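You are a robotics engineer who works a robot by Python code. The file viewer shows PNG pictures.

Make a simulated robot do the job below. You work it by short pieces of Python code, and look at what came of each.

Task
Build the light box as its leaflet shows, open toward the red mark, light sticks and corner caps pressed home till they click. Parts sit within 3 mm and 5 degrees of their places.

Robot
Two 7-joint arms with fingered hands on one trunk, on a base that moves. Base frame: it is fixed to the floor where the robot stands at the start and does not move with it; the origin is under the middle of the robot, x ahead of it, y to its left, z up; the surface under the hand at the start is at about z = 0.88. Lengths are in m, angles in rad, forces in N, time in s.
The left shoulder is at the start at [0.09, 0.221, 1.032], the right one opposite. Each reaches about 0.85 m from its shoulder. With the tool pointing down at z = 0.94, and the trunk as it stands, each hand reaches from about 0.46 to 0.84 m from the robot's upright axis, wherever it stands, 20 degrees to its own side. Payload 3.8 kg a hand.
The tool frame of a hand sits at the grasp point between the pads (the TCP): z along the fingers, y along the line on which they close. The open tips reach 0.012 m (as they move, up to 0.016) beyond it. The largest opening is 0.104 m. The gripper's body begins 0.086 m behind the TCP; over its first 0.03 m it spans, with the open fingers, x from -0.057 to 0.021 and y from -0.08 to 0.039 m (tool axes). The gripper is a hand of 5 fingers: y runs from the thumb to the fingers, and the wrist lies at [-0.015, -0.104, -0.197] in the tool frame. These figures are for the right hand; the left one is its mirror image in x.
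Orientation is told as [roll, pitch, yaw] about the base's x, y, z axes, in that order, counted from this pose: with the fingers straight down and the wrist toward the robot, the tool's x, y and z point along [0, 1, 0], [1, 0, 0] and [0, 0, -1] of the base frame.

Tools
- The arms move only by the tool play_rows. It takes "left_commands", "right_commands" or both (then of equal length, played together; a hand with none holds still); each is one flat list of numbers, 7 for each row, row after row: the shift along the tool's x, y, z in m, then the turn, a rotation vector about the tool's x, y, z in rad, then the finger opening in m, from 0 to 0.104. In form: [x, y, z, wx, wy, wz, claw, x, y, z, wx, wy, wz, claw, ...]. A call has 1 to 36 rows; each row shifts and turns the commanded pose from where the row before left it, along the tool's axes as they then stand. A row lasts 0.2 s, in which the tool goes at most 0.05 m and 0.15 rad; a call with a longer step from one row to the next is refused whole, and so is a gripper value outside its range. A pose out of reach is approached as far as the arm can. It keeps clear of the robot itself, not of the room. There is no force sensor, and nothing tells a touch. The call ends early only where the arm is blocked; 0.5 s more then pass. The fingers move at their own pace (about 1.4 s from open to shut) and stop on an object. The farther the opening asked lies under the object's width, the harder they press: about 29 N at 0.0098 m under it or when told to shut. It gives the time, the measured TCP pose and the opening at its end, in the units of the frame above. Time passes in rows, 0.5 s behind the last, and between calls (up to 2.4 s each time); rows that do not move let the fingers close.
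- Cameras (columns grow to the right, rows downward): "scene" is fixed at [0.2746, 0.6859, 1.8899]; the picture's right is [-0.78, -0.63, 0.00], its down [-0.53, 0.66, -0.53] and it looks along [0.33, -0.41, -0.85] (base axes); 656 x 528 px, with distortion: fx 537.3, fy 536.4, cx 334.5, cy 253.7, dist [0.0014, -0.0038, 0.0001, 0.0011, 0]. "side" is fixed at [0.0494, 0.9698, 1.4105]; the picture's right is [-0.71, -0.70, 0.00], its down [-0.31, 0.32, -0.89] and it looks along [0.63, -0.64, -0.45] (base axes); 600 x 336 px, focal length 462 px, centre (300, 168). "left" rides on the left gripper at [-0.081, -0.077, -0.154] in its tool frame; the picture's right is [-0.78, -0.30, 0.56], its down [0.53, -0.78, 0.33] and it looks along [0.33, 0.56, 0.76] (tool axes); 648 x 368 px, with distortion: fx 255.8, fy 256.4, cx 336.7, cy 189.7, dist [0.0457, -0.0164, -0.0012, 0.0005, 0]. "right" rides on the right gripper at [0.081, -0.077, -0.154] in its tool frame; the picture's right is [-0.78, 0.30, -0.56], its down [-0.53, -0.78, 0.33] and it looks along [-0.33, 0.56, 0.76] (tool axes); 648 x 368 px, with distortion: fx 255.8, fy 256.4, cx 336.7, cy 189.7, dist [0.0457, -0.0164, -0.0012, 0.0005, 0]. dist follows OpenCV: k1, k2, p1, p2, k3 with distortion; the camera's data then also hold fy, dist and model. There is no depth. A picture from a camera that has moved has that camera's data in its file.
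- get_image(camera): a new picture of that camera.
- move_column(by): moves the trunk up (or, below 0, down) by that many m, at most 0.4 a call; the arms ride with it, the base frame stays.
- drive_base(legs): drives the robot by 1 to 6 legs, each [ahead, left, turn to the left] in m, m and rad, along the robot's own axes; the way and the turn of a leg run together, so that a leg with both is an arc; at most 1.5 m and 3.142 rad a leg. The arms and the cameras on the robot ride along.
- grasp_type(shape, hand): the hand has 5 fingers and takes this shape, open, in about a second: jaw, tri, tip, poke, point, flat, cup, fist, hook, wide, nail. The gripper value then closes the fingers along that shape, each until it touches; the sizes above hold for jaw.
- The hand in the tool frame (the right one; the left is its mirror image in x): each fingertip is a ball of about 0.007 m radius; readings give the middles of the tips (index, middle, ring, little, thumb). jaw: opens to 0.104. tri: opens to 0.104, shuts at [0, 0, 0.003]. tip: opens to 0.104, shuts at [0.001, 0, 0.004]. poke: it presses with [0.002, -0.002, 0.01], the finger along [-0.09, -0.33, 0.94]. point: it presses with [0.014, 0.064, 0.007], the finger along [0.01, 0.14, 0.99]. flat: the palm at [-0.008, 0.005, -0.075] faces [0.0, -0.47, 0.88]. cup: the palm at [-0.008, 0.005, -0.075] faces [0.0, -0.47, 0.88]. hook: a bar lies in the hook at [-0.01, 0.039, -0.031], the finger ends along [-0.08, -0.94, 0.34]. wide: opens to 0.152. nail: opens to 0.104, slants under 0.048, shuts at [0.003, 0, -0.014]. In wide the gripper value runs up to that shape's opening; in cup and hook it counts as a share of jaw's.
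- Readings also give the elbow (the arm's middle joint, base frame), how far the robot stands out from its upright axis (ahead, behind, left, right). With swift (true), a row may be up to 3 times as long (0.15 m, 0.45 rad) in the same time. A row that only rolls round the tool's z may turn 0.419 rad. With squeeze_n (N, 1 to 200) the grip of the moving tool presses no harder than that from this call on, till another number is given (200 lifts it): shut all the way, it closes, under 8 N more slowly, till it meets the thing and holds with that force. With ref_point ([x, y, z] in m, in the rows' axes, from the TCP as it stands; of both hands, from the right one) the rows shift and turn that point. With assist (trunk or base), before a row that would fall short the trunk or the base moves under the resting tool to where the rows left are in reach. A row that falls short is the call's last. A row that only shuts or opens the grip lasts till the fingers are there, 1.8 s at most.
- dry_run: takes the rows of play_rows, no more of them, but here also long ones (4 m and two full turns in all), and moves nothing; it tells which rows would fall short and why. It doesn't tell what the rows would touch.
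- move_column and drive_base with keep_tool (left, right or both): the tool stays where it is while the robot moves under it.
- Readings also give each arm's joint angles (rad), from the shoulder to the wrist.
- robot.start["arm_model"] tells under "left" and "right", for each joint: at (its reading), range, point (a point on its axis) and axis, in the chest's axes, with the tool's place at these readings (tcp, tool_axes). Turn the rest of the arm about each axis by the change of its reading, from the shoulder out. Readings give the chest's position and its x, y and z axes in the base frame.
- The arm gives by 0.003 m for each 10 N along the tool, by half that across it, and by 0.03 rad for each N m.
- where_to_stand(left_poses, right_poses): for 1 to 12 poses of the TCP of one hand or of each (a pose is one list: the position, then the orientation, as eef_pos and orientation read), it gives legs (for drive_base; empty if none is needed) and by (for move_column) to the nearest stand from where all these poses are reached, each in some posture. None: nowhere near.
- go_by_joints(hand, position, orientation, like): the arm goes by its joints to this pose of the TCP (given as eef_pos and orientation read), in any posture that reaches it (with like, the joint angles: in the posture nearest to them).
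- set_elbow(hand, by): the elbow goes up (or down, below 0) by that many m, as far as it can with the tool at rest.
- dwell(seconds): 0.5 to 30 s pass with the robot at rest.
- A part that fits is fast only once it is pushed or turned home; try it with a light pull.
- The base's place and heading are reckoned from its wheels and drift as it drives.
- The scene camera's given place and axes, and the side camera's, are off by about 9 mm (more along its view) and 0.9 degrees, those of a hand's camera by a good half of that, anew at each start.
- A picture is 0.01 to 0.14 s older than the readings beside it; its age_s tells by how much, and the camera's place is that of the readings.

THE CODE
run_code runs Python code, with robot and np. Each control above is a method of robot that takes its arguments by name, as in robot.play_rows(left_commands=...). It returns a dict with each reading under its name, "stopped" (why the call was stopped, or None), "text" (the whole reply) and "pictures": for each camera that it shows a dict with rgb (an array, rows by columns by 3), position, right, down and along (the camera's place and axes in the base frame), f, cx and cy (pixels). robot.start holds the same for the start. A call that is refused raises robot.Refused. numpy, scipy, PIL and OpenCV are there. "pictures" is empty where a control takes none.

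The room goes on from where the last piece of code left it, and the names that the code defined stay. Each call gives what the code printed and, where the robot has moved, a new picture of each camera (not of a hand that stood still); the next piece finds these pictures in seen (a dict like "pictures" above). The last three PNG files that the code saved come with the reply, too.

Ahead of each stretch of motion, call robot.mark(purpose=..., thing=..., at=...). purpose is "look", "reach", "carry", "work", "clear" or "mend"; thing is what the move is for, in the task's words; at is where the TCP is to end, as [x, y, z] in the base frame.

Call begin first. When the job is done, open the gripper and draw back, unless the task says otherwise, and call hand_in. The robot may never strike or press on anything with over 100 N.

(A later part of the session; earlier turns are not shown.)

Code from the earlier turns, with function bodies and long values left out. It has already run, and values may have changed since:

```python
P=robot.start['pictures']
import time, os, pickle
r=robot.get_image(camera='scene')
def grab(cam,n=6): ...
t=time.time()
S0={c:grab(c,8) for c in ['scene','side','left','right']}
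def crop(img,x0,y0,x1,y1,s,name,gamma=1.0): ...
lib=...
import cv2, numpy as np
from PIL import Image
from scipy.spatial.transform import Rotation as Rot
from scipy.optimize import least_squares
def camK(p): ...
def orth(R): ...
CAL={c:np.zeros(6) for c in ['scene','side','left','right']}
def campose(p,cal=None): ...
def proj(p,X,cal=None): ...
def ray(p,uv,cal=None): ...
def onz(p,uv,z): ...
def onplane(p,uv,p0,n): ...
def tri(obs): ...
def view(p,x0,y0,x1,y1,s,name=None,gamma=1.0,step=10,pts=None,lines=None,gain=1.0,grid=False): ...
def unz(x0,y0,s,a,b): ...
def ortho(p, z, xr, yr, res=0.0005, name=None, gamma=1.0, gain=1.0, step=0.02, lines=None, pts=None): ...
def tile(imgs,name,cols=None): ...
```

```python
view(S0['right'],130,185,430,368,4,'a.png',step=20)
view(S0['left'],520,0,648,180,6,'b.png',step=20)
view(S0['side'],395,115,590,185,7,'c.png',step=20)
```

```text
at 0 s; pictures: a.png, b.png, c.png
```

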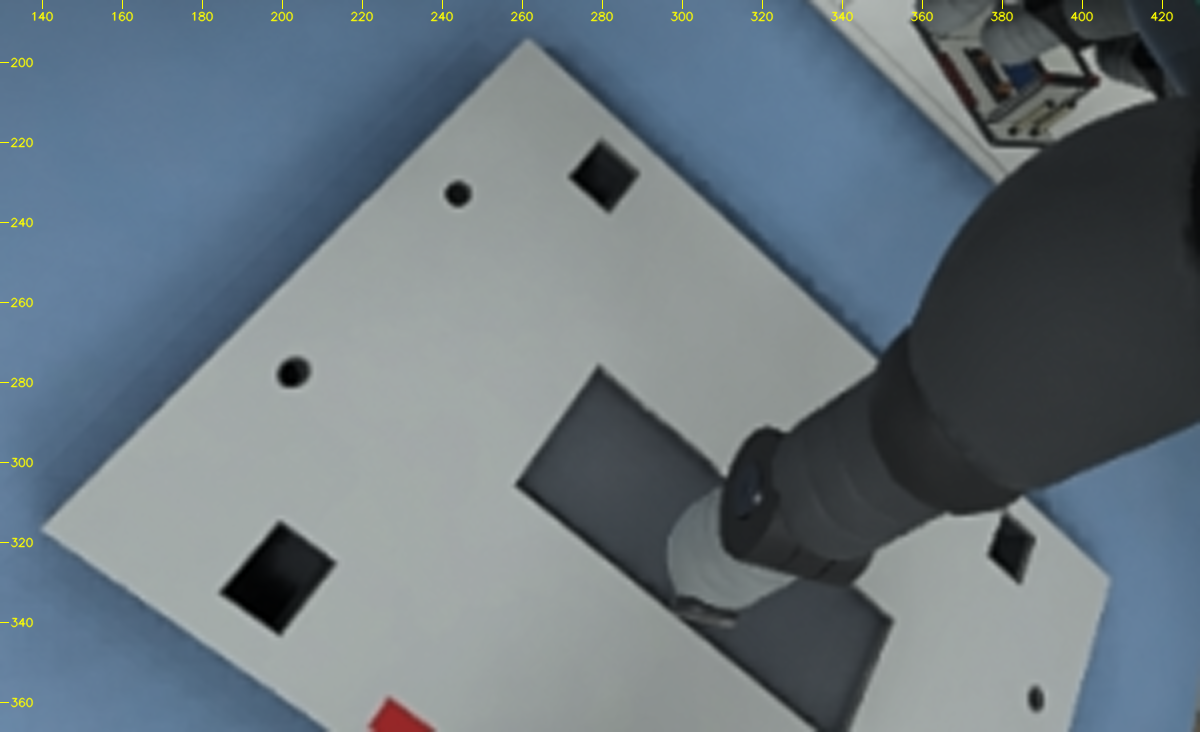

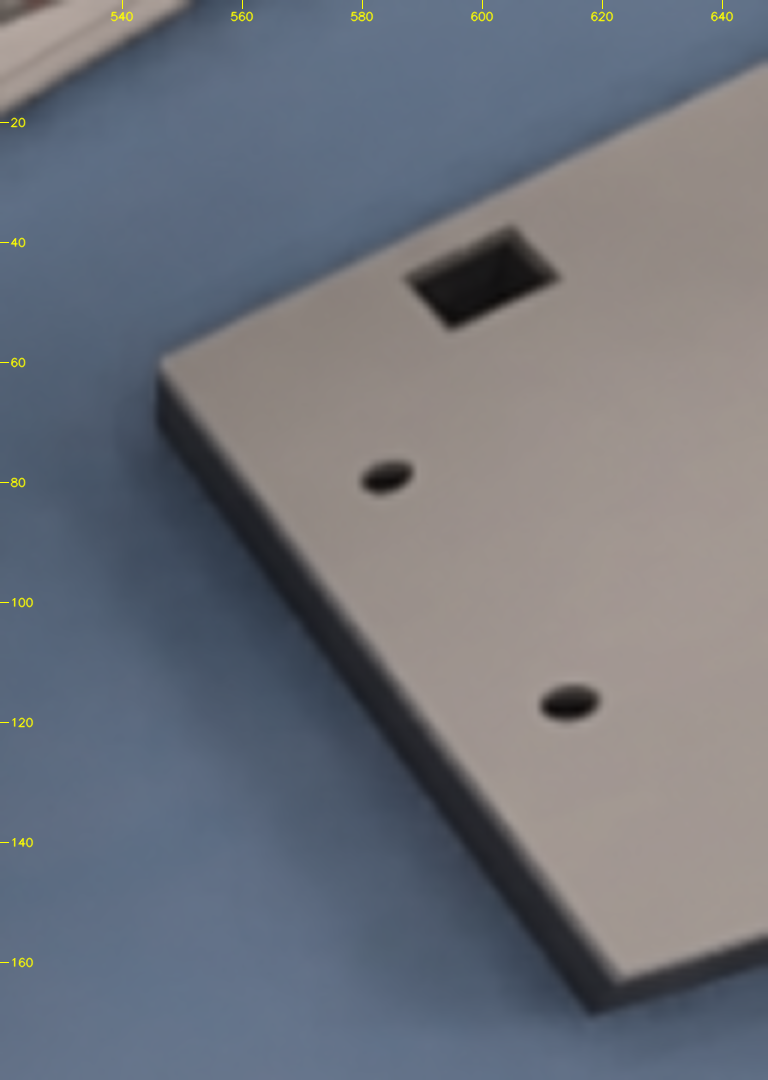

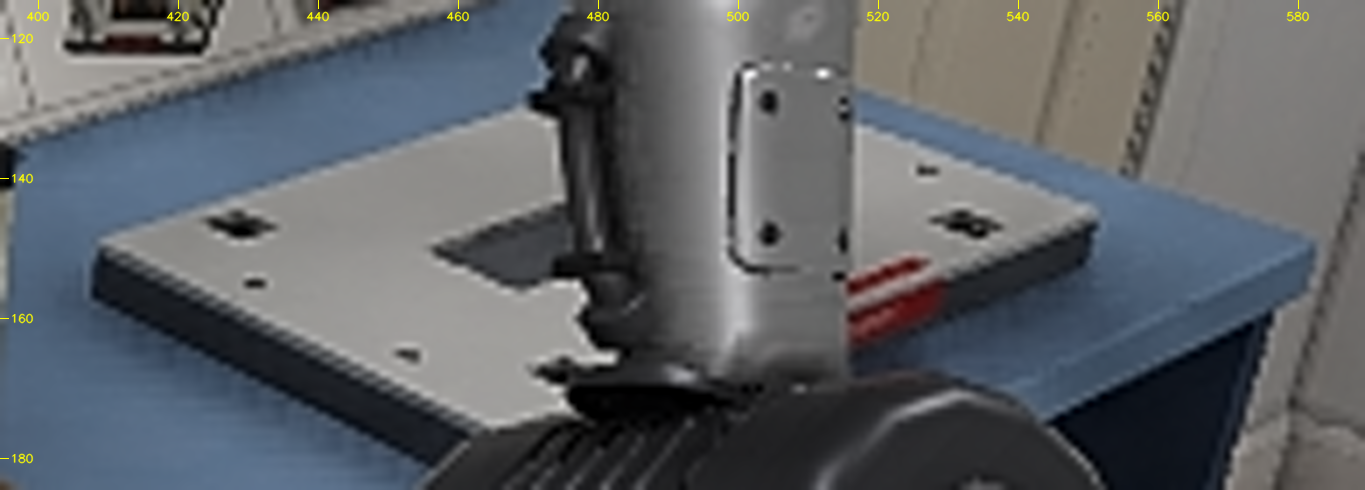

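```python
OBS=[]  # (picture, name, uv, sigma)
def add(p,x0,y0,s,d,sig=0.4):
    for k,(a,b) in d.items(): OBS.append((p,k,unz(x0,y0,s,a,b),sig))
add(S0['scene'],390,110,6,dict(cFL=(76,482),rFL=(224,548),rNL=(356,666),sFL=(215,438),sNR=(905,381),rFR=(749,177),rNR=(882,277),cNR=(1034,345),kFL=(388,470),kNL=(471,541),kNR=(733,349),kFR=(651,283),red=(599,636)))
add(S0['right'],130,185,4,dict(cFL=(528,37),cNL=(41,529),cFR=(1111,579),rFL=(458,194),rNL=(294,372),rFR=(1036,699),sFL=(604,176),sNL=(279,578),sFR=(1012,548),kFL=(599,364),kNL=(514,485),kFR=(894,621),red=(388,697)))
add(S0['left'],520,0,6,dict(cFL=(160,360),cNL=(623,982),sFL=(482,277),rFL=(387,476),rNL=(570,702)))
add(S0['side'],395,115,7,dict(cFL=(98,246),cNR=(1099,213),sFL=(241,224),sNR=(967,223),rFL=(255,283),rNL=(408,355),rNR=(928,170),kFL=(430,250),kNL=(520,290)),0.5)
add(S0['scene'],190,130,5,dict(w1f=(433,200),w1n=(638,408),w2f=(508,156),w2n=(714,358),bf=(523,56),bn=(853,374),tNR=(1052,716),cap1=(400,1098),cap2=(479,1040),cap3=(555,984),cap4=(631,929),st1=(714,695),st2=(801,635),st3=(885,576)),0.6)
add(S0['scene'],80,225,5,dict(dFL=(304,795),dFR=(742,492),dNR=(908,712),dNL=(462,1041),fFL=(89,418),fFR=(581,116),fNR=(773,358),fNL=(267,698),slL=(343,442),slR=(518,331)))
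add(S0['side'],110,85,4,dict(dFL=(153,632),dFR=(531,511),dNR=(637,622),dNL=(234,771),fFL=(63,439),fFR=(452,335),fNR=(568,439),fNL=(141,568),slL=(243,453),slR=(385,414),w1f=(767,77),w1n=(897,141),w2f=(818,66),w2n=(952,128),bf=(830,40),bn=(1048,139),st1=(946,258),st2=(1011,240),st3=(1073,222),st4=(1132,206),cap1=(679,563),cap2=(745,540),cap3=(810,517),cap4=(870,496),tNR=(1198,440)),0.6)
add(S0['left'],255,0,5,dict(w1f=(494,209),w1n=(553,476),w2f=(585,144),w2n=(661,411),bf=(660,3),bn=(814,437),st1=(503,850),st2=(621,796),st3=(754,737),st4=(901,671),cap1=(322,1114),cap2=(392,1088),cap3=(467,1060),cap4=(546,1031),fFR=(282,600),dNR=(279,1170),tFR=(848,248),tNR=(1137,928)),0.6)
add(S0['right'],0,0,4,dict(bn=(510,131),st4=(116,298),tNR=(213,793),tFR=(1053,316)),0.6)
cams=['scene','side','left','right']
def BA0():
    names=sorted({o[1] for o in OBS}); 
    X0={}
    for n in names:
        ob=[(o[0],o[2]) for o in OBS if o[1]==n]
        X0[n]=tri(ob)[0] if len(ob)>1 else onz(ob[0][0],ob[0][1],0.90)
    groups={'plate':[n for n in names if n[0] in 'csrk' and n[:3] not in('cap',) and n[:2] not in ('st','sl')],'dif':[n for n in names if n[0]=='d'],'fr':[n for n in names if n[0]=='f'],'st':[n for n in names if n[:2]=='st'],'cap':[n for n in names if n[:3]=='cap'],'pan':['w1f','w1n','w2f','w2n','bf','bn'],'tray':['tNR','tFR']}
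    def un(x):
        cal={c:x[6*i:6*i+6] for i,c in enumerate(cams)}
        X={n:x[24+3*i:27+3*i] for i,n in enumerate(names)}; return cal,X
    def f(x):
        cal,X=un(x); r=[(proj(p,X[n],cal)-uv)/s for p,n,uv,s in OBS]
        for c in cams:
            k=1 if c in('scene','side') else 0.55
            r.append(cal[c]/(k*np.array([.005,.005,.008,.009,.009,.009])))
        for g in groups.values():
            z=np.array([X[n][2] for n in g]); r.append((z-z.mean())/0.0004)
        return np.concatenate(r)
    x0=np.concatenate([CAL[c] for c in cams]+[X0[n] for n in names])
    s=least_squares(f,x0,loss='soft_l1',x_scale=0.01)
    cal,X=un(s.x)
    for p,n,uv,sg in OBS:
        e=proj(p,X[n],cal)-uv
        if np.linalg.norm(e)>0.9: print('res',p['cam'],n,e)
    return cal,X
cal,X=BA0(); CAL.update(cal); print(cal)
for n in X: print(n,X[n])
```

```text
res side kFL [-0.9651 -0.0961]
res left dNR [1.0149 0.2884]
{'scene': array([ 0.0004,  0.0031,  0.    , -0.0153,  0.0086,  0.0087]), 'side': array([ 0.0014,  0.0059,  0.0021, -0.0002, -0.0001,  0.0059]), 'left': array([-0.0027, -0.0112, -0.001 , -0.0181, -0.0004,  0.0111]), 'right': array([-0.0006,  0.0018, -0.0004,  0.004 ,  0.0029, -0.0029])}
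bf [0.8268 0.1152 1.0395]
bn [0.6181 0.1629 1.0395]
cFL [ 0.6208 -0.0139  0.9073]
cFR [ 0.5467 -0.3446  0.9074]
cNL [0.4356 0.0272 0.9072]
cNR [ 0.3619 -0.3017  0.9073]
cap1 [0.6029 0.4652 0.9056]
cap2 [0.5945 0.4283 0.9056]
cap3 [0.5861 0.3912 0.9056]
cap4 [0.5777 0.3545 0.9056]
dFL [0.7525 0.6645 0.8936]
dFR [0.709  0.4726 0.8936]
dNL [0.6386 0.6902 0.8936]
dNR [0.5955 0.5    0.8936]
fFL [0.9328 0.6147 0.9062]
fFR [0.8809 0.3914 0.9063]
fNL [0.7864 0.6486 0.9062]
fNR [0.7349 0.4247 0.9062]
kFL [ 0.5292 -0.0908  0.9074]
kFR [ 0.4962 -0.2372  0.9074]
kNL [ 0.486  -0.0809  0.9074]
kNR [ 0.454  -0.2269  0.9074]
rFL [ 0.5582 -0.0204  0.9075]
rFR [ 0.4927 -0.3123  0.9074]
rNL [ 0.4901 -0.0053  0.9074]
rNR [ 0.4249 -0.297   0.9073]
red [ 0.4264 -0.0732  0.9073]
sFL [ 0.5894 -0.0631  0.9074]
sFR [ 0.5388 -0.287   0.9074]
sNL [ 0.4429 -0.0307  0.9074]
sNR [ 0.3934 -0.254   0.9074]
slL [0.842  0.5589 0.9102]
slR [0.8237 0.4811 0.9099]
st1 [0.5765 0.3021 1.0229]
st2 [0.567  0.2615 1.023 ]
st3 [0.5576 0.2208 1.023 ]
st4 [0.5487 0.1811 1.023 ]
tFR [0.8333 0.0865 0.8883]
tNR [0.5041 0.1615 0.8883]
w1f [0.8047 0.1976 1.0396]
w1n [0.6738 0.2279 1.0397]
w2f [0.7958 0.1611 1.0396]
w2n [0.6652 0.1907 1.0397]
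at 0 s; pictures: none, as the robot has not moved
```

```python
v=(X['sFL']-X['sFR'])+(X['sNL']-X['sNR'])+(X['cFL']-X['cFR'])+(X['cNL']-X['cNR'])
TH=np.arctan2(-v[0],v[1]); print(np.degrees(TH))
def Rz(a): return Rot.from_euler('z',a).as_matrix()
def Rx(a): return Rot.from_euler('x',a).as_matrix()
def Ry(a): return Rot.from_euler('y',a).as_matrix()
WB0=np.eye(4); WB0[:3,:3]=Rz(-TH)
for c in S0: S0[c]['fix']=WB0
XW={n:WB0[:3,:3]@X[n] for n in X}
for n in XW: print(n,XW[n],end='; ')
ortho(S0['scene'],0.91,(0.44,0.84),(0.24,0.84),0.0005,'a.png',gamma=0.8)
ortho(S0['left'],0.91,(0.44,0.84),(0.24,0.64),0.0005,'b.png',gamma=0.8)
view(S0['side'],225,135,355,225,10,'c.png')
```

```text
-12.62270084334156
bf [0.7816 0.2931 1.0395]; bn [0.5676 0.294  1.0395]; cFL [0.6088 0.1221 0.9073]; cFR [ 0.6088 -0.2168  0.9074]; cNL [0.4191 0.1217 0.9072]; cNR [ 0.4191 -0.2153  0.9073]; cap1 [0.4866 0.5857 0.9056]; cap2 [0.4866 0.5478 0.9056]; cap3 [0.4865 0.5098 0.9056]; cap4 [0.4863 0.4722 0.9056]; dFL [0.5891 0.8128 0.8936]; dFR [0.5885 0.6161 0.8936]; dNL [0.4723 0.813  0.8936]; dNR [0.4718 0.618  0.8936]; fFL [0.7759 0.8036 0.9062]; fFR [0.7741 0.5745 0.9063]; fNL [0.6256 0.8047 0.9062]; fNR [0.6243 0.575  0.9062]; kFL [0.5363 0.0271 0.9074]; kFR [ 0.536  -0.123   0.9074]; kNL [0.492  0.0272 0.9074]; kNR [ 0.4926 -0.1222  0.9074]; rFL [0.5492 0.1021 0.9075]; rFR [ 0.5491 -0.1971  0.9074]; rNL [0.4794 0.102  0.9074]; rNR [ 0.4795 -0.197   0.9073]; red [0.432  0.0218 0.9073]; sFL [0.5889 0.0672 0.9074]; sFR [ 0.5885 -0.1624  0.9074]; sNL [0.4389 0.0668 0.9074]; sNR [ 0.4394 -0.1619  0.9074]; slL [0.6995 0.7294 0.9102]; slR [0.6986 0.6494 0.9099]; st1 [0.4965 0.4207 1.0229]; st2 [0.4962 0.3791 1.023 ]; st3 [0.4958 0.3373 1.023 ]; st4 [0.4958 0.2966 1.023 ]; tFR [0.7942 0.2665 0.8883]; tNR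 [0.4566 0.2677 0.8883]; w1f [0.7421 0.3687 1.0396]; w1n [0.6077 0.3697 1.0397]; w2f [0.7414 0.3311 1.0396]; w2n [0.6075 0.3315 1.0397];
at 0 s; pictures: a.png, b.png, c.png
```

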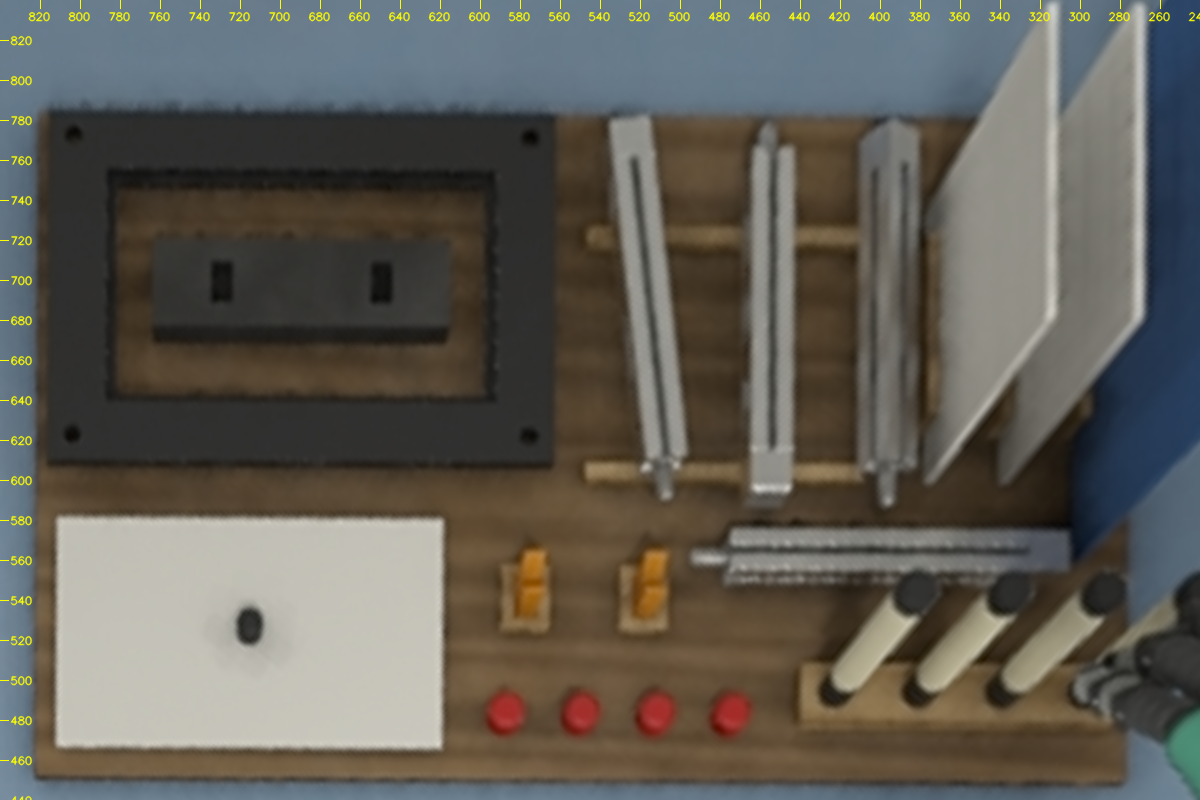

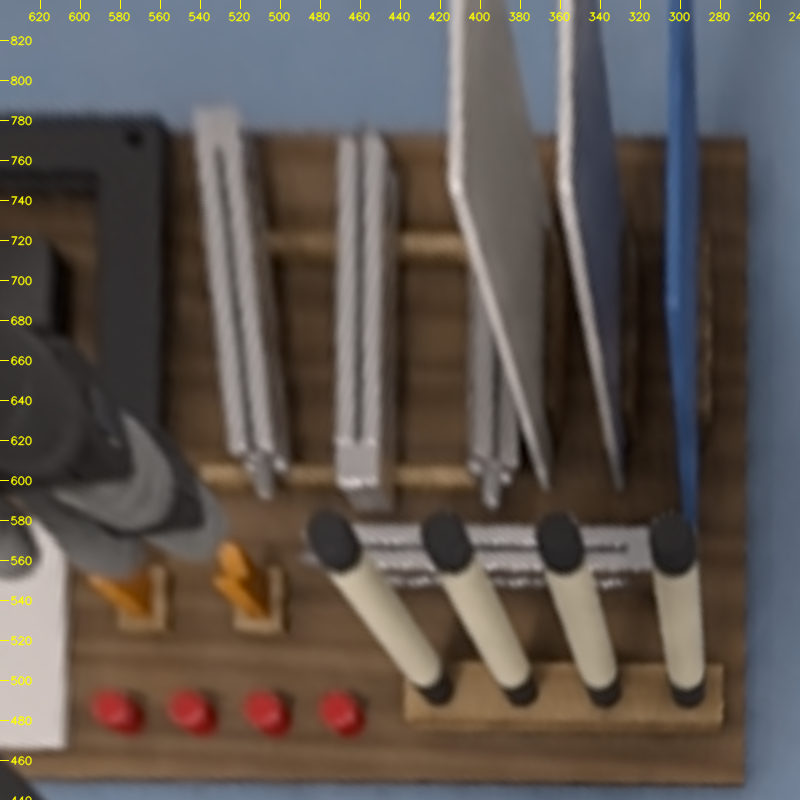

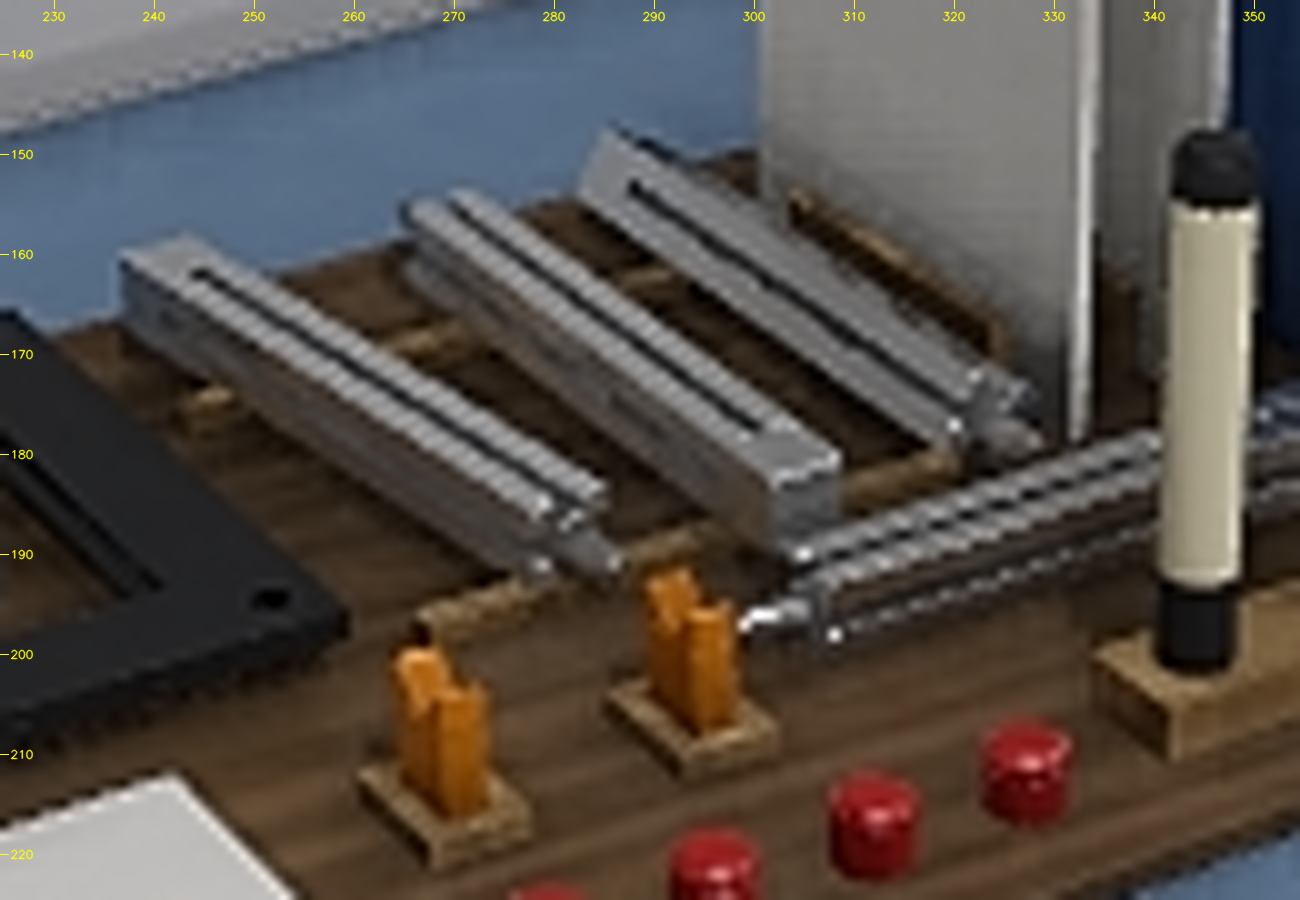

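```python
TL,e=tri([(S0['scene'],unz(310,0,6,66,263)),(S0['right'],unz(285,0,4,603,14)),(S0['side'],unz(335,20,7,55,133))]); print(TL,e)
BL,e=tri([(S0['scene'],unz(310,0,6,313,998)),(S0['right'],unz(285,0,4,44,596))]); print(BL,e)
n=np.cross([0,1,0],TL-BL); n/=np.linalg.norm(n)
TRc=onplane(S0['right'],unz(285,0,4,1195,818),BL,n); print(TRc)
def planeview(p,o,ex,ey,w,h,res,name=None,gamma=1):
    a,b=np.meshgrid(np.arange(0,w,res),np.arange(0,h,res))
    Pw=o+a.reshape(-1,1)*ex+b.reshape(-1,1)*ey
    uv=proj(p,Pw).astype(np.float32)
    img=(p['rgbf'] if 'rgbf' in p else p['rgb']).astype(np.float32)
    c=cv2.remap(img,uv[:,0].reshape(a.shape),uv[:,1].reshape(a.shape),cv2.INTER_LANCZOS4)
    c=np.clip(255*(np.clip(c,0,255)/255)**gamma,0,255).astype(np.uint8)
    if name: Image.fromarray(c).save(name)
    return c
ey=(BL-TL)/np.linalg.norm(BL-TL); ex=(TRc-TL)/np.linalg.norm(TRc-TL)
planeview(S0['scene'],TL,ex,ey,0.44,0.31,0.00033,'a.png',0.8)
# table edges
for uv in [(7,305),(597,163),(186,528),(400,341),(300,128)]: print(uv,onz(S0['scene'],uv,0.882))
# base shell
view(S0['scene'],380,230,656,528,3,'b.png',step=20,gamma=0.7)
```

```text
[0.8834 0.1381 1.1468] [ 0.  -0.2  0.1 -0.2  0.2  0.7]
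[0.7344 0.1356 0.885 ] [ 0.  0.  0. -0.]
[ 0.8836 -0.2721  1.1472]
(7, 305) [0.9172 0.9469 0.882 ]
(597, 163) [ 0.3811 -0.3168  0.882 ]
(186, 528) [0.3268 0.8755 0.882 ]
(400, 341) [0.345 0.371 0.882]
(300, 128) [0.931  0.1738 0.882 ]
at 0 s; pictures: a.png, b.png
```

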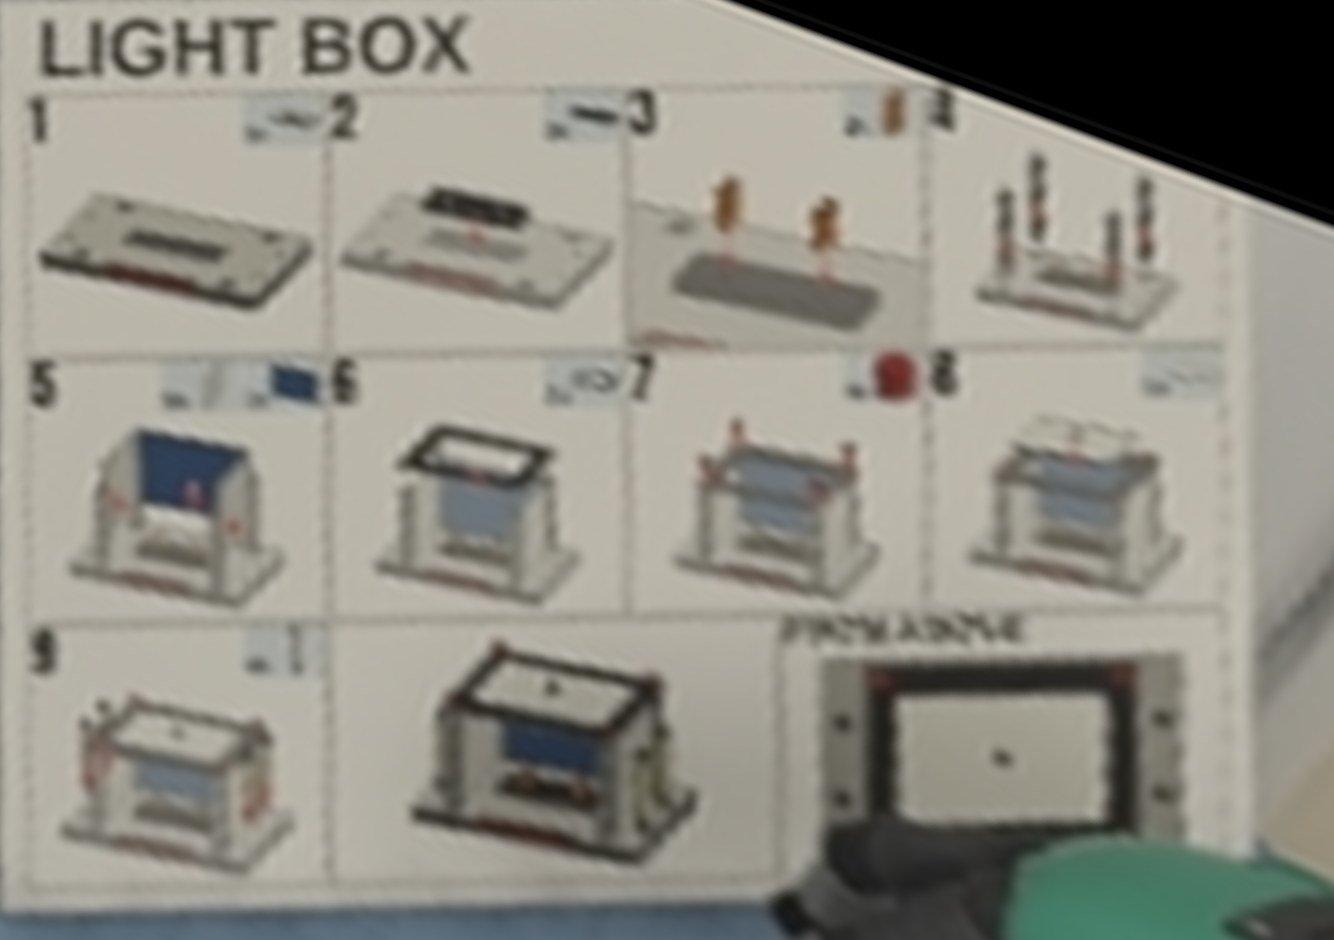

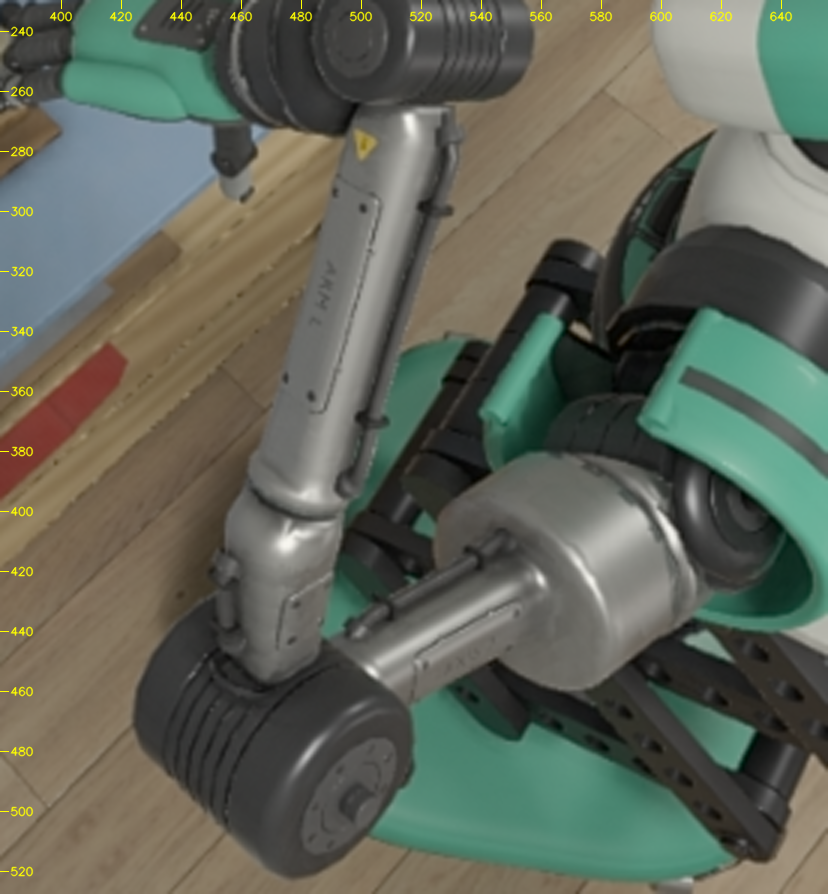

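```python
for uv,z in [((508,355),0.25),((508,355),0.35),((570,312),0.5),((560,520),0.25)]: print(uv,z,WB0[:3,:3].T@onz(S0['scene'],uv,z))
R0=np.array([[0,1,0],[1,0,0],[0,0,-1.]]).T
def rpy2R(o): return Rot.from_euler('xyz',o).as_matrix()@R0
def R2rpy(R): return Rot.from_matrix(R@R0.T).as_euler('xyz')
D=np.radians
def ori(yaw=0,pitch=0,roll=0): return rpy2R([D(roll),D(pitch),D(yaw)])
AM=robot.start['arm_model']
def rodr(a,th):
    K=np.array([[0,-a[2],a[1]],[a[2],0,-a[0]],[-a[1],a[0],0]]); return np.eye(3)+np.sin(th)*K+(1-np.cos(th))*K@K
for h in AM:
    m=AM[h]; m['P']=np.array(m['point']); A=np.array(m['axis']); m['A']=A/np.linalg.norm(A,axis=1)[:,None]; m['q0']=np.array(m['at']); m['lim']=np.array(m['range']); m['Rt']=orth(np.array(m['tool_axes']).T); m['pt']=np.array(m['tcp'])
def fk(h,q,full=False):
    m=AM[h]; R=np.eye(3); t=np.zeros(3); pts=[]; axs=[]
    for i in range(7):
        pts.append(R@m['P'][i]+t); axs.append(R@m['A'][i])
        Ri=rodr(m['A'][i],q[i]-m['q0'][i]); ti=m['P'][i]-Ri@m['P'][i]
        t=R@ti+t; R=R@Ri
    if full: return R@m['pt']+t,R@m['Rt'],np.array(pts),np.array(axs)
    return R@m['pt']+t,R@m['Rt']
def ik(h,p,R,q,iters=60,margin=0.03):
    m=AM[h]; q=np.array(q,float); lo=m['lim'][:,0]+margin; hi=m['lim'][:,1]-margin; q=np.clip(q,lo,hi)
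    for it in range(iters):
        pp,RR,pts,axs=fk(h,q,True)
        e=np.concatenate([p-pp,0.3*Rot.from_matrix(R@RR.T).as_rotvec()])
        if np.linalg.norm(e)<2e-4: break
        J=np.vstack([np.cross(axs,pp-pts).T,0.3*axs.T])
        free=np.ones(7,bool)
        for k in range(3):
            Jf=J*free; dq=Jf.T@np.linalg.solve(Jf@Jf.T+1e-4*np.eye(6),e)
            bad=((q<=lo+1e-9)&(dq<0))|((q>=hi-1e-9)&(dq>0))
            if not bad.any(): break
            free&=~bad
        s=min(1,0.4/max(np.abs(dq).max(),1e-9)); q=np.clip(q+s*dq,lo,hi)
    return q,np.linalg.norm(e)
ST=robot.start
def chestW(stand,st=None,dz=0):
    st=st or ST
    Rc=orth(np.array(st['chest axes']).T); pc=np.array(st['chest position'])+[0,0,dz]
    Rb=Rz(stand[2]); return Rb@pc+np.array([stand[0],stand[1],0]),Rb@Rc
rng=np.random.default_rng(0)
def iks(h,pW,RW,ch,n=12,seed=None):
    pc,Rc=ch; p=Rc.T@(np.array(pW)-pc); R=Rc.T@RW; m=AM[h]; out=[]
    for k in range(n):
        q0=m['q0'] if k==0 and seed is None else (seed if k==0 else rng.uniform(m['lim'][:,0],m['lim'][:,1]))
        q,e=ik(h,p,R,q0)
        if e<1e-3:
            pts=fk(h,q,True)[2]; out.append((q,Rc@pts[3]+pc,np.min(np.minimum(q-m['lim'][:,0],m['lim'][:,1]-q))))
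    return out
for h in AM:
    p,R,pts,axs=fk(h,AM[h]['q0'],True); print(h,np.linalg.norm(pts[3]-pts[1]),np.linalg.norm(pts[5]-pts[3]),(pts[5]-p)@R,(pts[6]-p)@R,axs[6]@R)
def toB(p,R): 
    Ri=WB0[:3,:3].T; return list(np.round(Ri@np.array(p),4))+list(np.round(R2rpy(Ri@R),4))
Lp=[toB((0.699,0.689,0.903),ori()),toB((0.514,-0.048,0.915),ori()),toB((0.63,0.689,0.90),ori()),toB((0.66,0.515,0.905),ori(-90)),toB((0.675,0.37,1.03),ori(-90)),toB((0.589,-0.048,1.22),ori()),toB((0.514,0.067,1.22),ori(-90)),toB((0.589,-0.162,1.09),ori()),toB((0.439,-0.162,1.09),ori())]
print(robot.where_to_stand(left_poses=Lp)['text'])
print(robot.where_to_stand(left_poses=Lp[:2])['text'])
```

```text
(508, 355) 0.25 [ 0.2103 -0.1393  0.25  ]
(508, 355) 0.35 [ 0.2141 -0.0888  0.35  ]
(570, 312) 0.5 [ 0.1439 -0.2357  0.5   ]
(560, 520) 0.25 [-0.1323  0.1959  0.25  ]
left 0.29349572398929424 0.329299225629214 [ 0.0149 -0.1044 -0.1972] [ 0.0149 -0.0714 -0.1533] [ 0.0001 -0.6018 -0.7986]
right 0.2935094717381366 0.32926102107598465 [-0.0149 -0.1044 -0.1972] [-0.015  -0.0714 -0.1533] [-0.0001  0.6018  0.7986]
legs: [[0.075, 0.15, 0.0], [0.0, 0.0, -1.047]]
by: 0.1
legs: [[0.15, 0.15, 0.0], [0.0, 0.0, -0.262]]
by: 0.0
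at 0 s; pictures: scene, side
```

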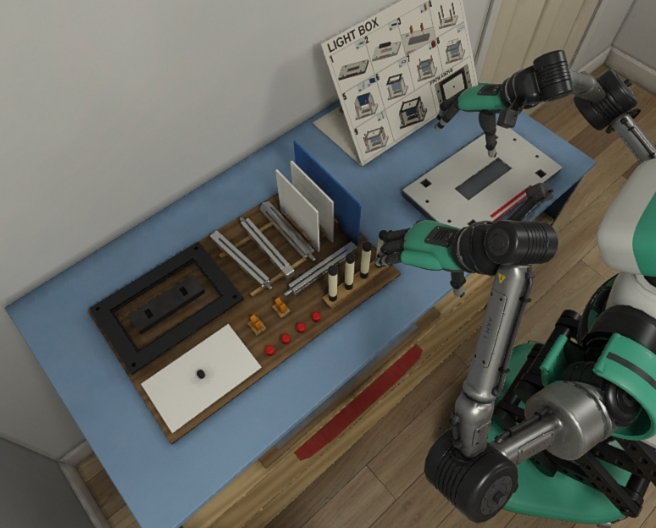

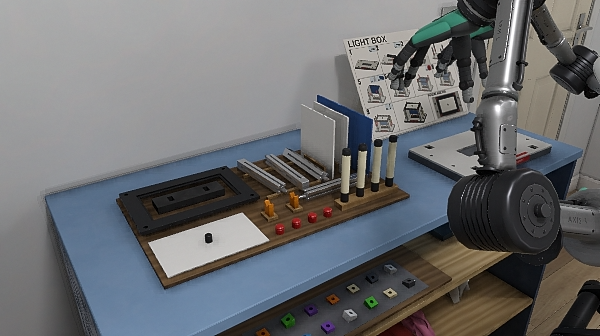

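```python
# analytic sweep over the elbow circle
def sweep(h,pW,RW,ch,n=36):
    pc,Rc=ch; p=Rc.T@(np.array(pW)-pc); R=Rc.T@RW; m=AM[h]
    P=m['P'];A=m['A'];q0=m['q0']
    S=P[1]; E0=P[3]; W0=P[5]
    w=p+R@(m['Rt'].T@(W0-m['pt']))
    d=np.linalg.norm(w-S)
    # q4
    qs=np.linspace(m['lim'][3,0],m['lim'][3,1],400)
    if 'ds' not in m: m['ds']=np.array([np.linalg.norm(E0+rodr(A[3],a-q0[3])@(W0-E0)-S) for a in qs])
    ds=m['ds']; i0=np.argmax(ds)
    if d>ds[i0] or d<ds[-1]: return []
    q4=np.interp(-d,-ds[i0:],qs[i0:]); R4=rodr(A[3],q4-q0[3]); w1=E0+R4@(W0-E0)-S
    a=w1/np.linalg.norm(w1); b=(w-S)/d
    Ra=Rot.align_vectors([b],[a])[0].as_matrix()
    out=[]
    def three(Rt,a1,a2,a3):
        # Rt=rodr(a1,t1)rodr(a2,t2)rodr(a3,t3)
        tgt=Rt@a3; c=a1@tgt
        k=a2*(a2@a3); u=a3-k; v=np.cross(a2,a3)
        Aa,Bb,Cc=a1@u,a1@v,c-a1@k; rr=np.hypot(Aa,Bb)
        if abs(Cc)>rr: return []
        res=[]
        for sg in(1,-1):
            t2=np.arctan2(Bb,Aa)+sg*np.arccos(Cc/rr); R2=rodr(a2,t2); x=R2@a3
            xp=x-a1*(a1@x); tp=tgt-a1*(a1@tgt); t1=np.arctan2(a1@np.cross(xp,tp),xp@tp)
            R3=(rodr(a1,t1)@R2).T@Rt; e=np.cross(a3,a2); t3=np.arctan2(a3@np.cross(e,R3@e),e@(R3@e))
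            res.append(np.array([t1,t2,t3]))
        return res
    wrap=lambda x:(x+np.pi)%(2*np.pi)-np.pi
    for ps in np.linspace(-np.pi,np.pi,n,endpoint=False):
        Rs=rodr(b,ps)@Ra
        for t in three(Rs,A[0],A[1],A[2]):
            qa=wrap(t+q0[:3])
            if (qa<m['lim'][:3,0]).any() or (qa>m['lim'][:3,1]).any(): continue
            Rw=(Rs@R4).T@R@m['Rt'].T
            for t2 in three(Rw,A[4],A[5],A[6]):
                qb=wrap(t2+q0[4:]); q=np.concatenate([qa,[q4],qb])
                mg=np.minimum(q-m['lim'][:,0],m['lim'][:,1]-q)
                if mg.min()<0: continue
                El=S+Rs@(E0-S)
                out.append((q,Rc@El+pc,mg.min(),El,w))
    return out
def ok_self(h,o):
    sg=1 if h=='left' else -1
    El,w=o[3],o[4]
    for t in np.linspace(0,1,6):
        x=El+(w-El)*t
        if abs(x[1])<0.22 and x[0]<0.20: return False
    return o[1][2]>0.98 or o[1][0]<0.30
def best(h,p,R,ch,n=24):
    o=[a for a in sweep(h,p,R,ch,n) if ok_self(h,a)]
    return max(o,key=lambda a:a[2]) if o else None
def upright(h,zdir_deg,tilt,flip=False):
    # tool z heading zdir, tilted down by tilt; index side up (or down if flip)
    z=np.array([np.cos(D(zdir_deg))*np.cos(D(tilt)),np.sin(D(zdir_deg))*np.cos(D(tilt)),-np.sin(D(tilt))])
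    up=np.array([0,0,1.]); up=up-z*(up@z); up/=np.linalg.norm(up)
    x=up*(1 if h=='right' else -1)*(-1 if flip else 1)
    return np.array([x,np.cross(z,x),z]).T
K={
'barpick':('left',(0.699,0.689,0.903),ori()),
'barplace':('left',(0.514,-0.048,0.92),ori()),
'holdpick':('left',(0.543,0.515,0.92),ori()),
'holdpl':('left',(0.514,-0.088,0.95),ori()),
'holdpick90':('left',(0.543,0.515,0.92),ori(-90)),
'holdpl90':('left',(0.514,-0.088,0.95),ori(-90)),
'p1':('left',(0.655,0.513,0.905),ori(-90)),
'p2L':('left',(0.72,0.455,0.905),ori(90)),
'p2R':('right',(0.72,0.455,0.905),ori(-90)),
'p2Rb':('right',(0.72,0.455,0.905),ori(90)),
'p3':('left',(0.65,0.396,0.905),Rx(D(-35))@ori(-90)),
'p4R':('right',(0.565,0.44,0.9),Rx(D(-30))@ori(0)),
'p4L':('left',(0.565,0.44,0.9),ori(180)),
'FR_L':('left',(0.589,-0.162,1.02),upright('left',-90,0)),
'NR_L':('left',(0.439,-0.162,1.02),upright('left',-90,0)),
'FL_L':('left',(0.589,0.067,1.02),upright('left',-90,0)),
'NL_L':('left',(0.439,0.067,1.02),upright('left',-90,0)),
'FR_R':('right',(0.589,-0.162,1.02),upright('right',90,30)),
'NR_R':('right',(0.439,-0.162,1.02),upright('right',90,30)),
'wpick':('left',(0.675,0.37,1.025),ori(-90)),
'wL':('left',(0.514,0.067,1.19),ori(-90)),
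'wR':('left',(0.514,-0.162,1.19),ori(-90)),
'blue':('left',(0.589,-0.048,1.19),ori(0)),
'blue2':('left',(0.589,-0.048,1.04),ori(0)),
'frpick':('left',(0.625,0.69,0.9),ori(0)),
'frpl':('left',(0.439,-0.048,1.08),ori(0)),
'cappick':('left',(0.486,0.47,0.9),ori(-45)),
'capFR':('left',(0.589,-0.162,1.09),ori(-60)),
'capNR':('left',(0.439,-0.162,1.09),ori(-60)),
'capNL':('left',(0.439,0.067,1.09),ori(-60)),
'stL':('left',(0.479,0.102,1.02),ori(0)),
'stpickR':('right',(0.496,0.337,1.0),ori(0)),
'stR':('right',(0.479,-0.197,1.02),ori(0)),
}
t=time.time()
cands=[(0.05,0.15,0,0),(0.08,0.15,0,0),(0.08,0.15,-15,0),(0.08,0.15,-30,0),(0.08,0.15,0,0.1),(0.08,0.15,-15,0.1),(0.08,0.15,-30,0.1),(0.05,0.15,-15,0.1),(0.08,0.2,-15,0.1),(0.08,0.1,-15,0.1)]
print(' '*11,*['%5d'%i for i in range(len(cands))])
for k,(h,p,R) in K.items():
    row=[]
    for c in cands:
        b=best(h,p,R,chestW((c[0],c[1],D(c[2])),dz=c[3])); row.append('  -  ' if b is None else '%5.2f'%b[2])
    print('%-11s'%k,*row)
print(time.time()-t)
```

```text
0     1     2     3     4     5     6     7     8     9
barpick      0.85  0.83  0.83  0.57  1.12  0.89  0.69  0.93  0.88  0.87
barplace     0.25  0.24  0.47  0.35  0.24  0.50  0.41  0.51  0.35  0.46
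holdpick     0.37  0.27  0.18  0.18  0.23  0.13  0.14  0.22  0.03  0.26
holdpl       0.10  0.10  0.41  0.33  0.10  0.39  0.51  0.42  0.26  0.51
holdpick90   0.55  0.58  0.49  0.27  0.69  0.64  0.38  0.64  0.60  0.59
holdpl90     0.34  0.37  0.76  0.57  0.39  0.77  0.50  0.77  0.61  0.62
p1           0.41  0.40  0.54  0.45  0.53  0.70  0.60  0.62  0.73  0.62
p2L          0.28  0.30  0.26  0.38  0.37  0.37  0.51  0.28  0.27  0.39
p2R           -     -     -     -     -     -     -     -     -     -  
p2Rb          -     -     -     -     -     -     -     -     -     -  
p3           0.54  0.59  0.62  0.54  0.63  0.64  0.59  0.59  0.75  0.50
p4R           -     -     -     -     -     -     -     -     -     -  
p4L          0.03  0.09  0.20  0.35  0.24  0.39  0.44  0.33  0.33  0.31
FR_L         0.38  0.37  0.48  0.33  0.34  0.46  0.35  0.49  0.46  0.39
NR_L         0.32  0.27  0.28  0.08  0.32  0.37  0.17  0.41  0.34  0.20
FL_L         0.42  0.31  0.08   -    0.40  0.18  0.01  0.28  0.24  0.15
NL_L          -     -     -     -     -     -     -     -     -     -  
FR_R         0.76  0.66  0.84  0.82  0.64  0.81  0.86  0.91  0.86  0.69
NR_R         0.33  0.27  0.36  0.53  0.24  0.33  0.51  0.41  0.49  0.20
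wpick        0.39  0.46  0.45  0.45  0.61  0.62  0.63  0.54  0.61  0.62
wL           0.45  0.49  0.46  0.37  0.66  0.63  0.51  0.59  0.67  0.56
wR            -     -    0.11  0.49   -    0.40  0.66  0.36  0.17  0.57
blue          -     -    0.10  0.08  0.14  0.32  0.22  0.33  0.31  0.33
blue2        0.16  0.19  0.37  0.27  0.23  0.48  0.41  0.54  0.42  0.47
frpick       0.82  0.91  0.61  0.52  0.97  0.69  0.58  0.73  0.69  0.71
frpl          -     -     -     -     -     -    0.11  0.37  0.24   -  
cappick      0.35  0.25  0.18  0.21  0.24  0.16  0.19  0.24  0.04  0.30
capFR         -     -    0.35  0.57   -    0.45  0.73  0.42  0.24  0.63
capNR        0.04   -    0.41  0.54  0.13  0.45  0.63  0.46  0.27  0.61
capNL        0.59   -     -     -    0.35  0.15   -    0.22  0.27   -  
stL          0.36   -     -     -    0.32  0.12   -    0.18  0.27   -  
stpickR      0.28  0.28   -     -    0.27   -     -     -     -     -  
stR          0.29  0.22  0.36  0.56  0.04  0.20  0.41  0.30  0.29  0.14
4.738502740859985
at 0 s; pictures: none, as the robot has not moved
```

```python
def lean(R,deg):  # lean the hand toward its +x side (about tool y)
    return R@Ry(D(-deg))
holes=dict(FR=(0.589,-0.162),NR=(0.439,-0.162),FL=(0.589,0.067),NL=(0.439,0.067))
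K2={k:[K[k]] for k in ['barpick','barplace','holdpick90','holdpl90','p1','p3','wpick','wL','wR','blue','blue2','frpick','frpl','cappick','capFR','capNR','capNL']}
K2['p2']=[('left',(0.73,0.455,0.905),lean(ori(-90),20))]
K2['p4']=[('left',(0.565,0.44,0.9),lean(ori(0),25))]
K2['dif']=[('left',(0.53,0.715,0.905),ori(0))]
K2['difpl']=[('left',(0.514,-0.048,1.09),ori(0))]
K2['dif90']=[('left',(0.53,0.715,0.905),ori(-45))]
K2['difpl90']=[('left',(0.514,-0.048,1.09),ori(-45))]
for n,(x,y) in holes.items():
    for zd in (0,-90):
        K2['%s n%d'%(n,zd)]=[('left',(x,y,1.02),upright('left',zd,25))]
        K2['%s f%d'%(n,zd)]=[('left',(x,y,1.03),upright('left',zd,20,True))]
def chestW2(stand,dz,pitch,dx=0):
    Rc=Ry(D(pitch)); pc=np.array([0.051+dx,0,1.044+dz]); Rb=Rz(D(stand[2])); return Rb@pc+np.array([stand[0],stand[1],0]),Rb@Rc
cands=[(x,y,hd,dz,pt) for (x,y,hd) in [(0.02,0.15,-15),(0.02,0.2,-20),(0.05,0.15,-15),(0.05,0.2,-25)] for dz,pt in[(0.1,16),(0.1,5),(0.2,16),(0.2,5)]]
print(' '*11,*['%5d'%i for i in range(len(cands))])
for k,opts in K2.items():
    h,p,R=opts[0]; row=[]
    for c in cands:
        b=best(h,p,R,chestW2(c[:3],c[3],c[4])); row.append('  -  ' if b is None else '%5.2f'%b[2])
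    print('%-11s'%k,*row)
```

```text
0     1     2     3     4     5     6     7     8     9    10    11    12    13    14    15
barpick      1.03  1.03  0.91  0.90  0.90  0.85  1.08  1.01  0.93  0.97  1.08  1.07  0.74  0.76  0.90  0.82
barplace     0.51  0.55  0.54  0.53  0.47  0.50  0.50  0.50  0.51  0.51  0.51  0.49  0.54  0.49  0.50  0.49
holdpick90   0.67  0.69  0.84  0.81  0.70  0.67  0.77  0.81  0.64  0.69  0.79  0.83  0.48  0.47  0.58  0.59
holdpl90     0.75  0.75  0.74  0.74  0.72  0.73  0.71  0.71  0.77  0.77  0.76  0.76  0.85  0.84  0.86  0.86
p1           0.50  0.50  0.65  0.61  0.70  0.56  0.70  0.75  0.61  0.51  0.65  0.69  0.73  0.71  0.84  0.88
p3           0.52  0.53  0.45  0.45  0.67  0.68  0.64  0.64  0.59  0.60  0.57  0.57  0.73  0.73  0.71  0.71
wpick        0.53  0.49  0.66  0.65  0.58  0.57  0.74  0.70  0.55  0.54  0.71  0.67  0.65  0.71  0.77  0.72
wL           0.55  0.65  0.71  0.69  0.57  0.70  0.72  0.70  0.59  0.61  0.60  0.58  0.56  0.69  0.54  0.52
wR           0.30  0.32  0.43  0.44  0.20  0.23  0.38  0.39  0.36  0.38  0.47  0.47  0.46  0.47  0.57  0.58
blue         0.41  0.47  0.53  0.54  0.41  0.42  0.50  0.50  0.33  0.48  0.47  0.54  0.38  0.43  0.49  0.50
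blue2        0.55  0.55  0.56  0.55  0.52  0.52  0.53  0.53  0.55  0.54  0.54  0.54  0.53  0.55  0.59  0.59
frpick       0.88  0.80  1.03  0.97  0.71  0.70  0.90  0.82  0.73  0.74  0.90  0.83  0.74  0.72  0.84  0.74
frpl         0.43  0.49  0.50  0.47  0.37  0.42  0.43  0.44  0.37  0.49  0.45  0.42  0.33  0.39  0.41  0.48
cappick      0.32  0.32  0.42  0.43  0.19  0.19  0.29  0.30  0.24  0.24  0.34  0.35  0.10  0.10  0.21  0.22
capFR        0.37  0.38  0.43  0.44  0.31  0.32  0.38  0.39  0.42  0.43  0.47  0.47  0.53  0.54  0.58  0.58
capNR        0.47  0.48  0.49  0.49  0.41  0.42  0.44  0.44  0.46  0.47  0.47  0.47  0.52  0.53  0.55  0.55
capNL        0.30  0.28  0.18  0.17  0.34  0.32  0.22  0.21  0.22  0.21  0.09  0.08  0.20  0.18  0.07  0.06
p2            -     -     -     -     -     -     -     -     -     -     -     -    0.18  0.20   -     -  
p4           0.41  0.42  0.53  0.54  0.29  0.29  0.41  0.42  0.32  0.32  0.44  0.45  0.18  0.18  0.31  0.32
dif          0.66  0.70  0.82  0.72  0.66  0.71  0.79  0.69  0.64  0.73  0.79  0.68  0.56  0.64  0.72  0.61
difpl        0.41  0.52  0.52  0.53  0.43  0.48  0.49  0.47  0.42  0.47  0.48  0.54  0.36  0.53  0.53  0.54
dif90        0.70  0.70  0.83  0.84  0.50  0.58  0.65  0.66  0.60  0.60  0.73  0.75  0.36  0.47  0.58  0.61
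difpl90      0.68  0.76  0.67  0.66  0.64  0.77  0.74  0.73  0.68  0.67  0.58  0.57  0.59  0.67  0.58  0.57
FR n0         -     -     -     -     -     -     -     -     -     -     -     -     -     -     -     -  
FR f0        0.52  0.52  0.50  0.50  0.47  0.47  0.46  0.45  0.50  0.50  0.49  0.50  0.58  0.57  0.56  0.56
FR n-90      0.76  0.75  0.72  0.73  0.72  0.72  0.68  0.68  0.71  0.71  0.68  0.69  0.70  0.70  0.73  0.74
FR f-90      0.30  0.32   -     -     -     -     -     -    0.51  0.51  0.43  0.43  0.69  0.69  0.63  0.63
NR n0         -     -     -     -     -     -     -     -     -     -     -     -     -     -     -     -  
NR f0        0.35  0.35  0.38  0.38  0.30  0.30  0.32  0.32  0.29  0.29  0.34  0.34  0.34  0.34  0.36  0.36
NR n-90      0.42  0.42  0.52  0.53  0.49  0.53  0.61  0.60  0.37  0.37  0.47  0.48  0.40  0.41  0.51  0.52
NR f-90      0.75  0.75  0.72  0.72  0.72  0.72  0.69  0.69  0.77  0.77  0.74  0.74  0.88  0.88  0.85  0.85
FL n0        0.23  0.18  0.19  0.15  0.20  0.19  0.16  0.19  0.10  0.16  0.15  0.11  0.20  0.18  0.16  0.14
FL f0        0.18  0.17  0.26  0.27  0.21  0.21  0.30  0.30  0.09  0.09  0.18  0.19  0.06  0.06  0.15  0.16
FL n-90      0.32  0.31  0.42  0.43  0.30  0.30  0.41  0.41  0.21  0.21  0.32  0.32  0.13  0.13  0.24  0.25
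FL f-90      0.55  0.55  0.56  0.58  0.64  0.64  0.65  0.64  0.61  0.64  0.66  0.65  0.73  0.71  0.74  0.77
NL n0         -    0.10   -    0.02   -    0.01   -     -     -     -     -     -     -    0.03   -    0.03
NL f0         -     -     -     -     -     -    0.01   -     -     -     -     -     -     -     -     -  
NL n-90       -     -     -     -     -     -     -     -     -     -     -     -     -     -     -     -  
NL f-90      0.54  0.53  0.61  0.62  0.52  0.51  0.59  0.60  0.42  0.42  0.50  0.50  0.33  0.33  0.41  0.42
at 0 s; pictures: none, as the robot has not moved
```

```python
WB=WB0.copy()
def W2B(p): return WB[:3,:3].T@(np.array(p,float)-WB[:3,3])
def mark(purpose,thing,atW): robot.mark(purpose=purpose,thing=thing,at=[float(a) for a in np.round(W2B(atW),4)])
mark('reach','dark bar',(0.699,0.689,0.903))
r=robot.move_column(by=0.12); print(r['text'])
tgt=W2B((0.045,0.18,0))[:2]-np.array(r['robot x, y, heading'][:2]); th=D(-20)+TH
V=np.array([[np.sin(th),-(1-np.cos(th))],[1-np.cos(th),np.sin(th)]])/th
al=np.linalg.solve(V,tgt); print(tgt,al,th)
r=robot.drive_base(legs=[[float(al[0]),float(al[1]),float(th)]]); print(r['text']); ST=r
```

```text
time_s: 2.2
left_eef_pos: [0.4108, 0.288, 1.2972]
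left_orientation: [-0.002, 0.005, 0.0]
left_grip_width: 0.104
left_shape: jaw
left_fingertips: [[-0.0061, 0.0576, 0.0031], [0.0104, 0.059, 0.0039], [0.0277, 0.0602, -0.0001], [0.0427, 0.0571, -0.0189], [-0.0001, -0.0593, 0.0017]]
left_joint angles: [2.021, 1.079, -0.876, 1.824, 1.527, -2.011, 0.684]
left_elbow: [0.1862, 0.4662, 1.235]
right_eef_pos: [0.5255, -0.051, 1.2244]
right_orientation: [-0.001, 0.005, 0.002]
right_grip_width: 0.1036
right_shape: jaw
right_fingertips: [[0.0068, 0.0584, 0.0034], [-0.0115, 0.0586, 0.0039], [-0.0273, 0.0591, -0.0009], [-0.0424, 0.0568, -0.019], [-0.0001, -0.0584, 0.003]]
right_joint angles: [2.035, 0.468, -1.241, 1.566, -1.841, 1.756, -2.117]
right_elbow: [0.2971, -0.3268, 1.2679]
trunk travel left (down, up): [-0.245, 0.211]
robot x, y, heading: [-0.0002, -0.0024, -0.0]
stands out: [0.602, 0.316, 0.544, 0.402]
chest position: [0.0066, 0.0007, 1.1704]
chest axes: [[0.9926, -0.0001, -0.1216], [0.0, 1.0, -0.0002], [0.1216, 0.0002, 0.9926]]
[0.0834 0.1682] [0.0333 0.1874] -0.5693735406094411
time_s: 4.8
left_eef_pos: [0.5811, 0.1932, 1.2988]
left_orientation: [0.002, 0.003, -0.563]
left_grip_width: 0.104
left_shape: jaw
left_fingertips: [[-0.0061, 0.0576, 0.0031], [0.0104, 0.059, 0.0039], [0.0277, 0.0602, -0.0001], [0.0427, 0.0571, -0.0189], [-0.0001, -0.0593, 0.0017]]
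left_joint angles: [2.023, 1.077, -0.876, 1.82, 1.525, -2.011, 0.682]
left_elbow: [0.4931, 0.463, 1.2321]
right_eef_pos: [0.4984, -0.1546, 1.226]
right_orientation: [-0.003, 0.003, -0.56]
right_grip_width: 0.1036
right_shape: jaw
right_fingertips: [[0.0068, 0.0584, 0.0034], [-0.0115, 0.0586, 0.0039], [-0.0273, 0.0591, -0.0009], [-0.0424, 0.0568, -0.019], [-0.0001, -0.0584, 0.003]]
right_joint angles: [2.037, 0.466, -1.239, 1.564, -1.843, 1.756, -2.117]
right_elbow: [0.1569, -0.2677, 1.2673]
trunk travel left (down, up): [-0.243, 0.214]
robot x, y, heading: [0.0833, 0.1662, -0.565]
stands out: [0.601, 0.368, 0.544, 0.402]
chest position: [0.0875, 0.1663, 1.1705]
chest axes: [[0.8393, -0.5301, -0.1206], [0.534, 0.8455, 0.0002], [0.1019, -0.0645, 0.9927]]
at 5 s; pictures: scene, right, left, side
```

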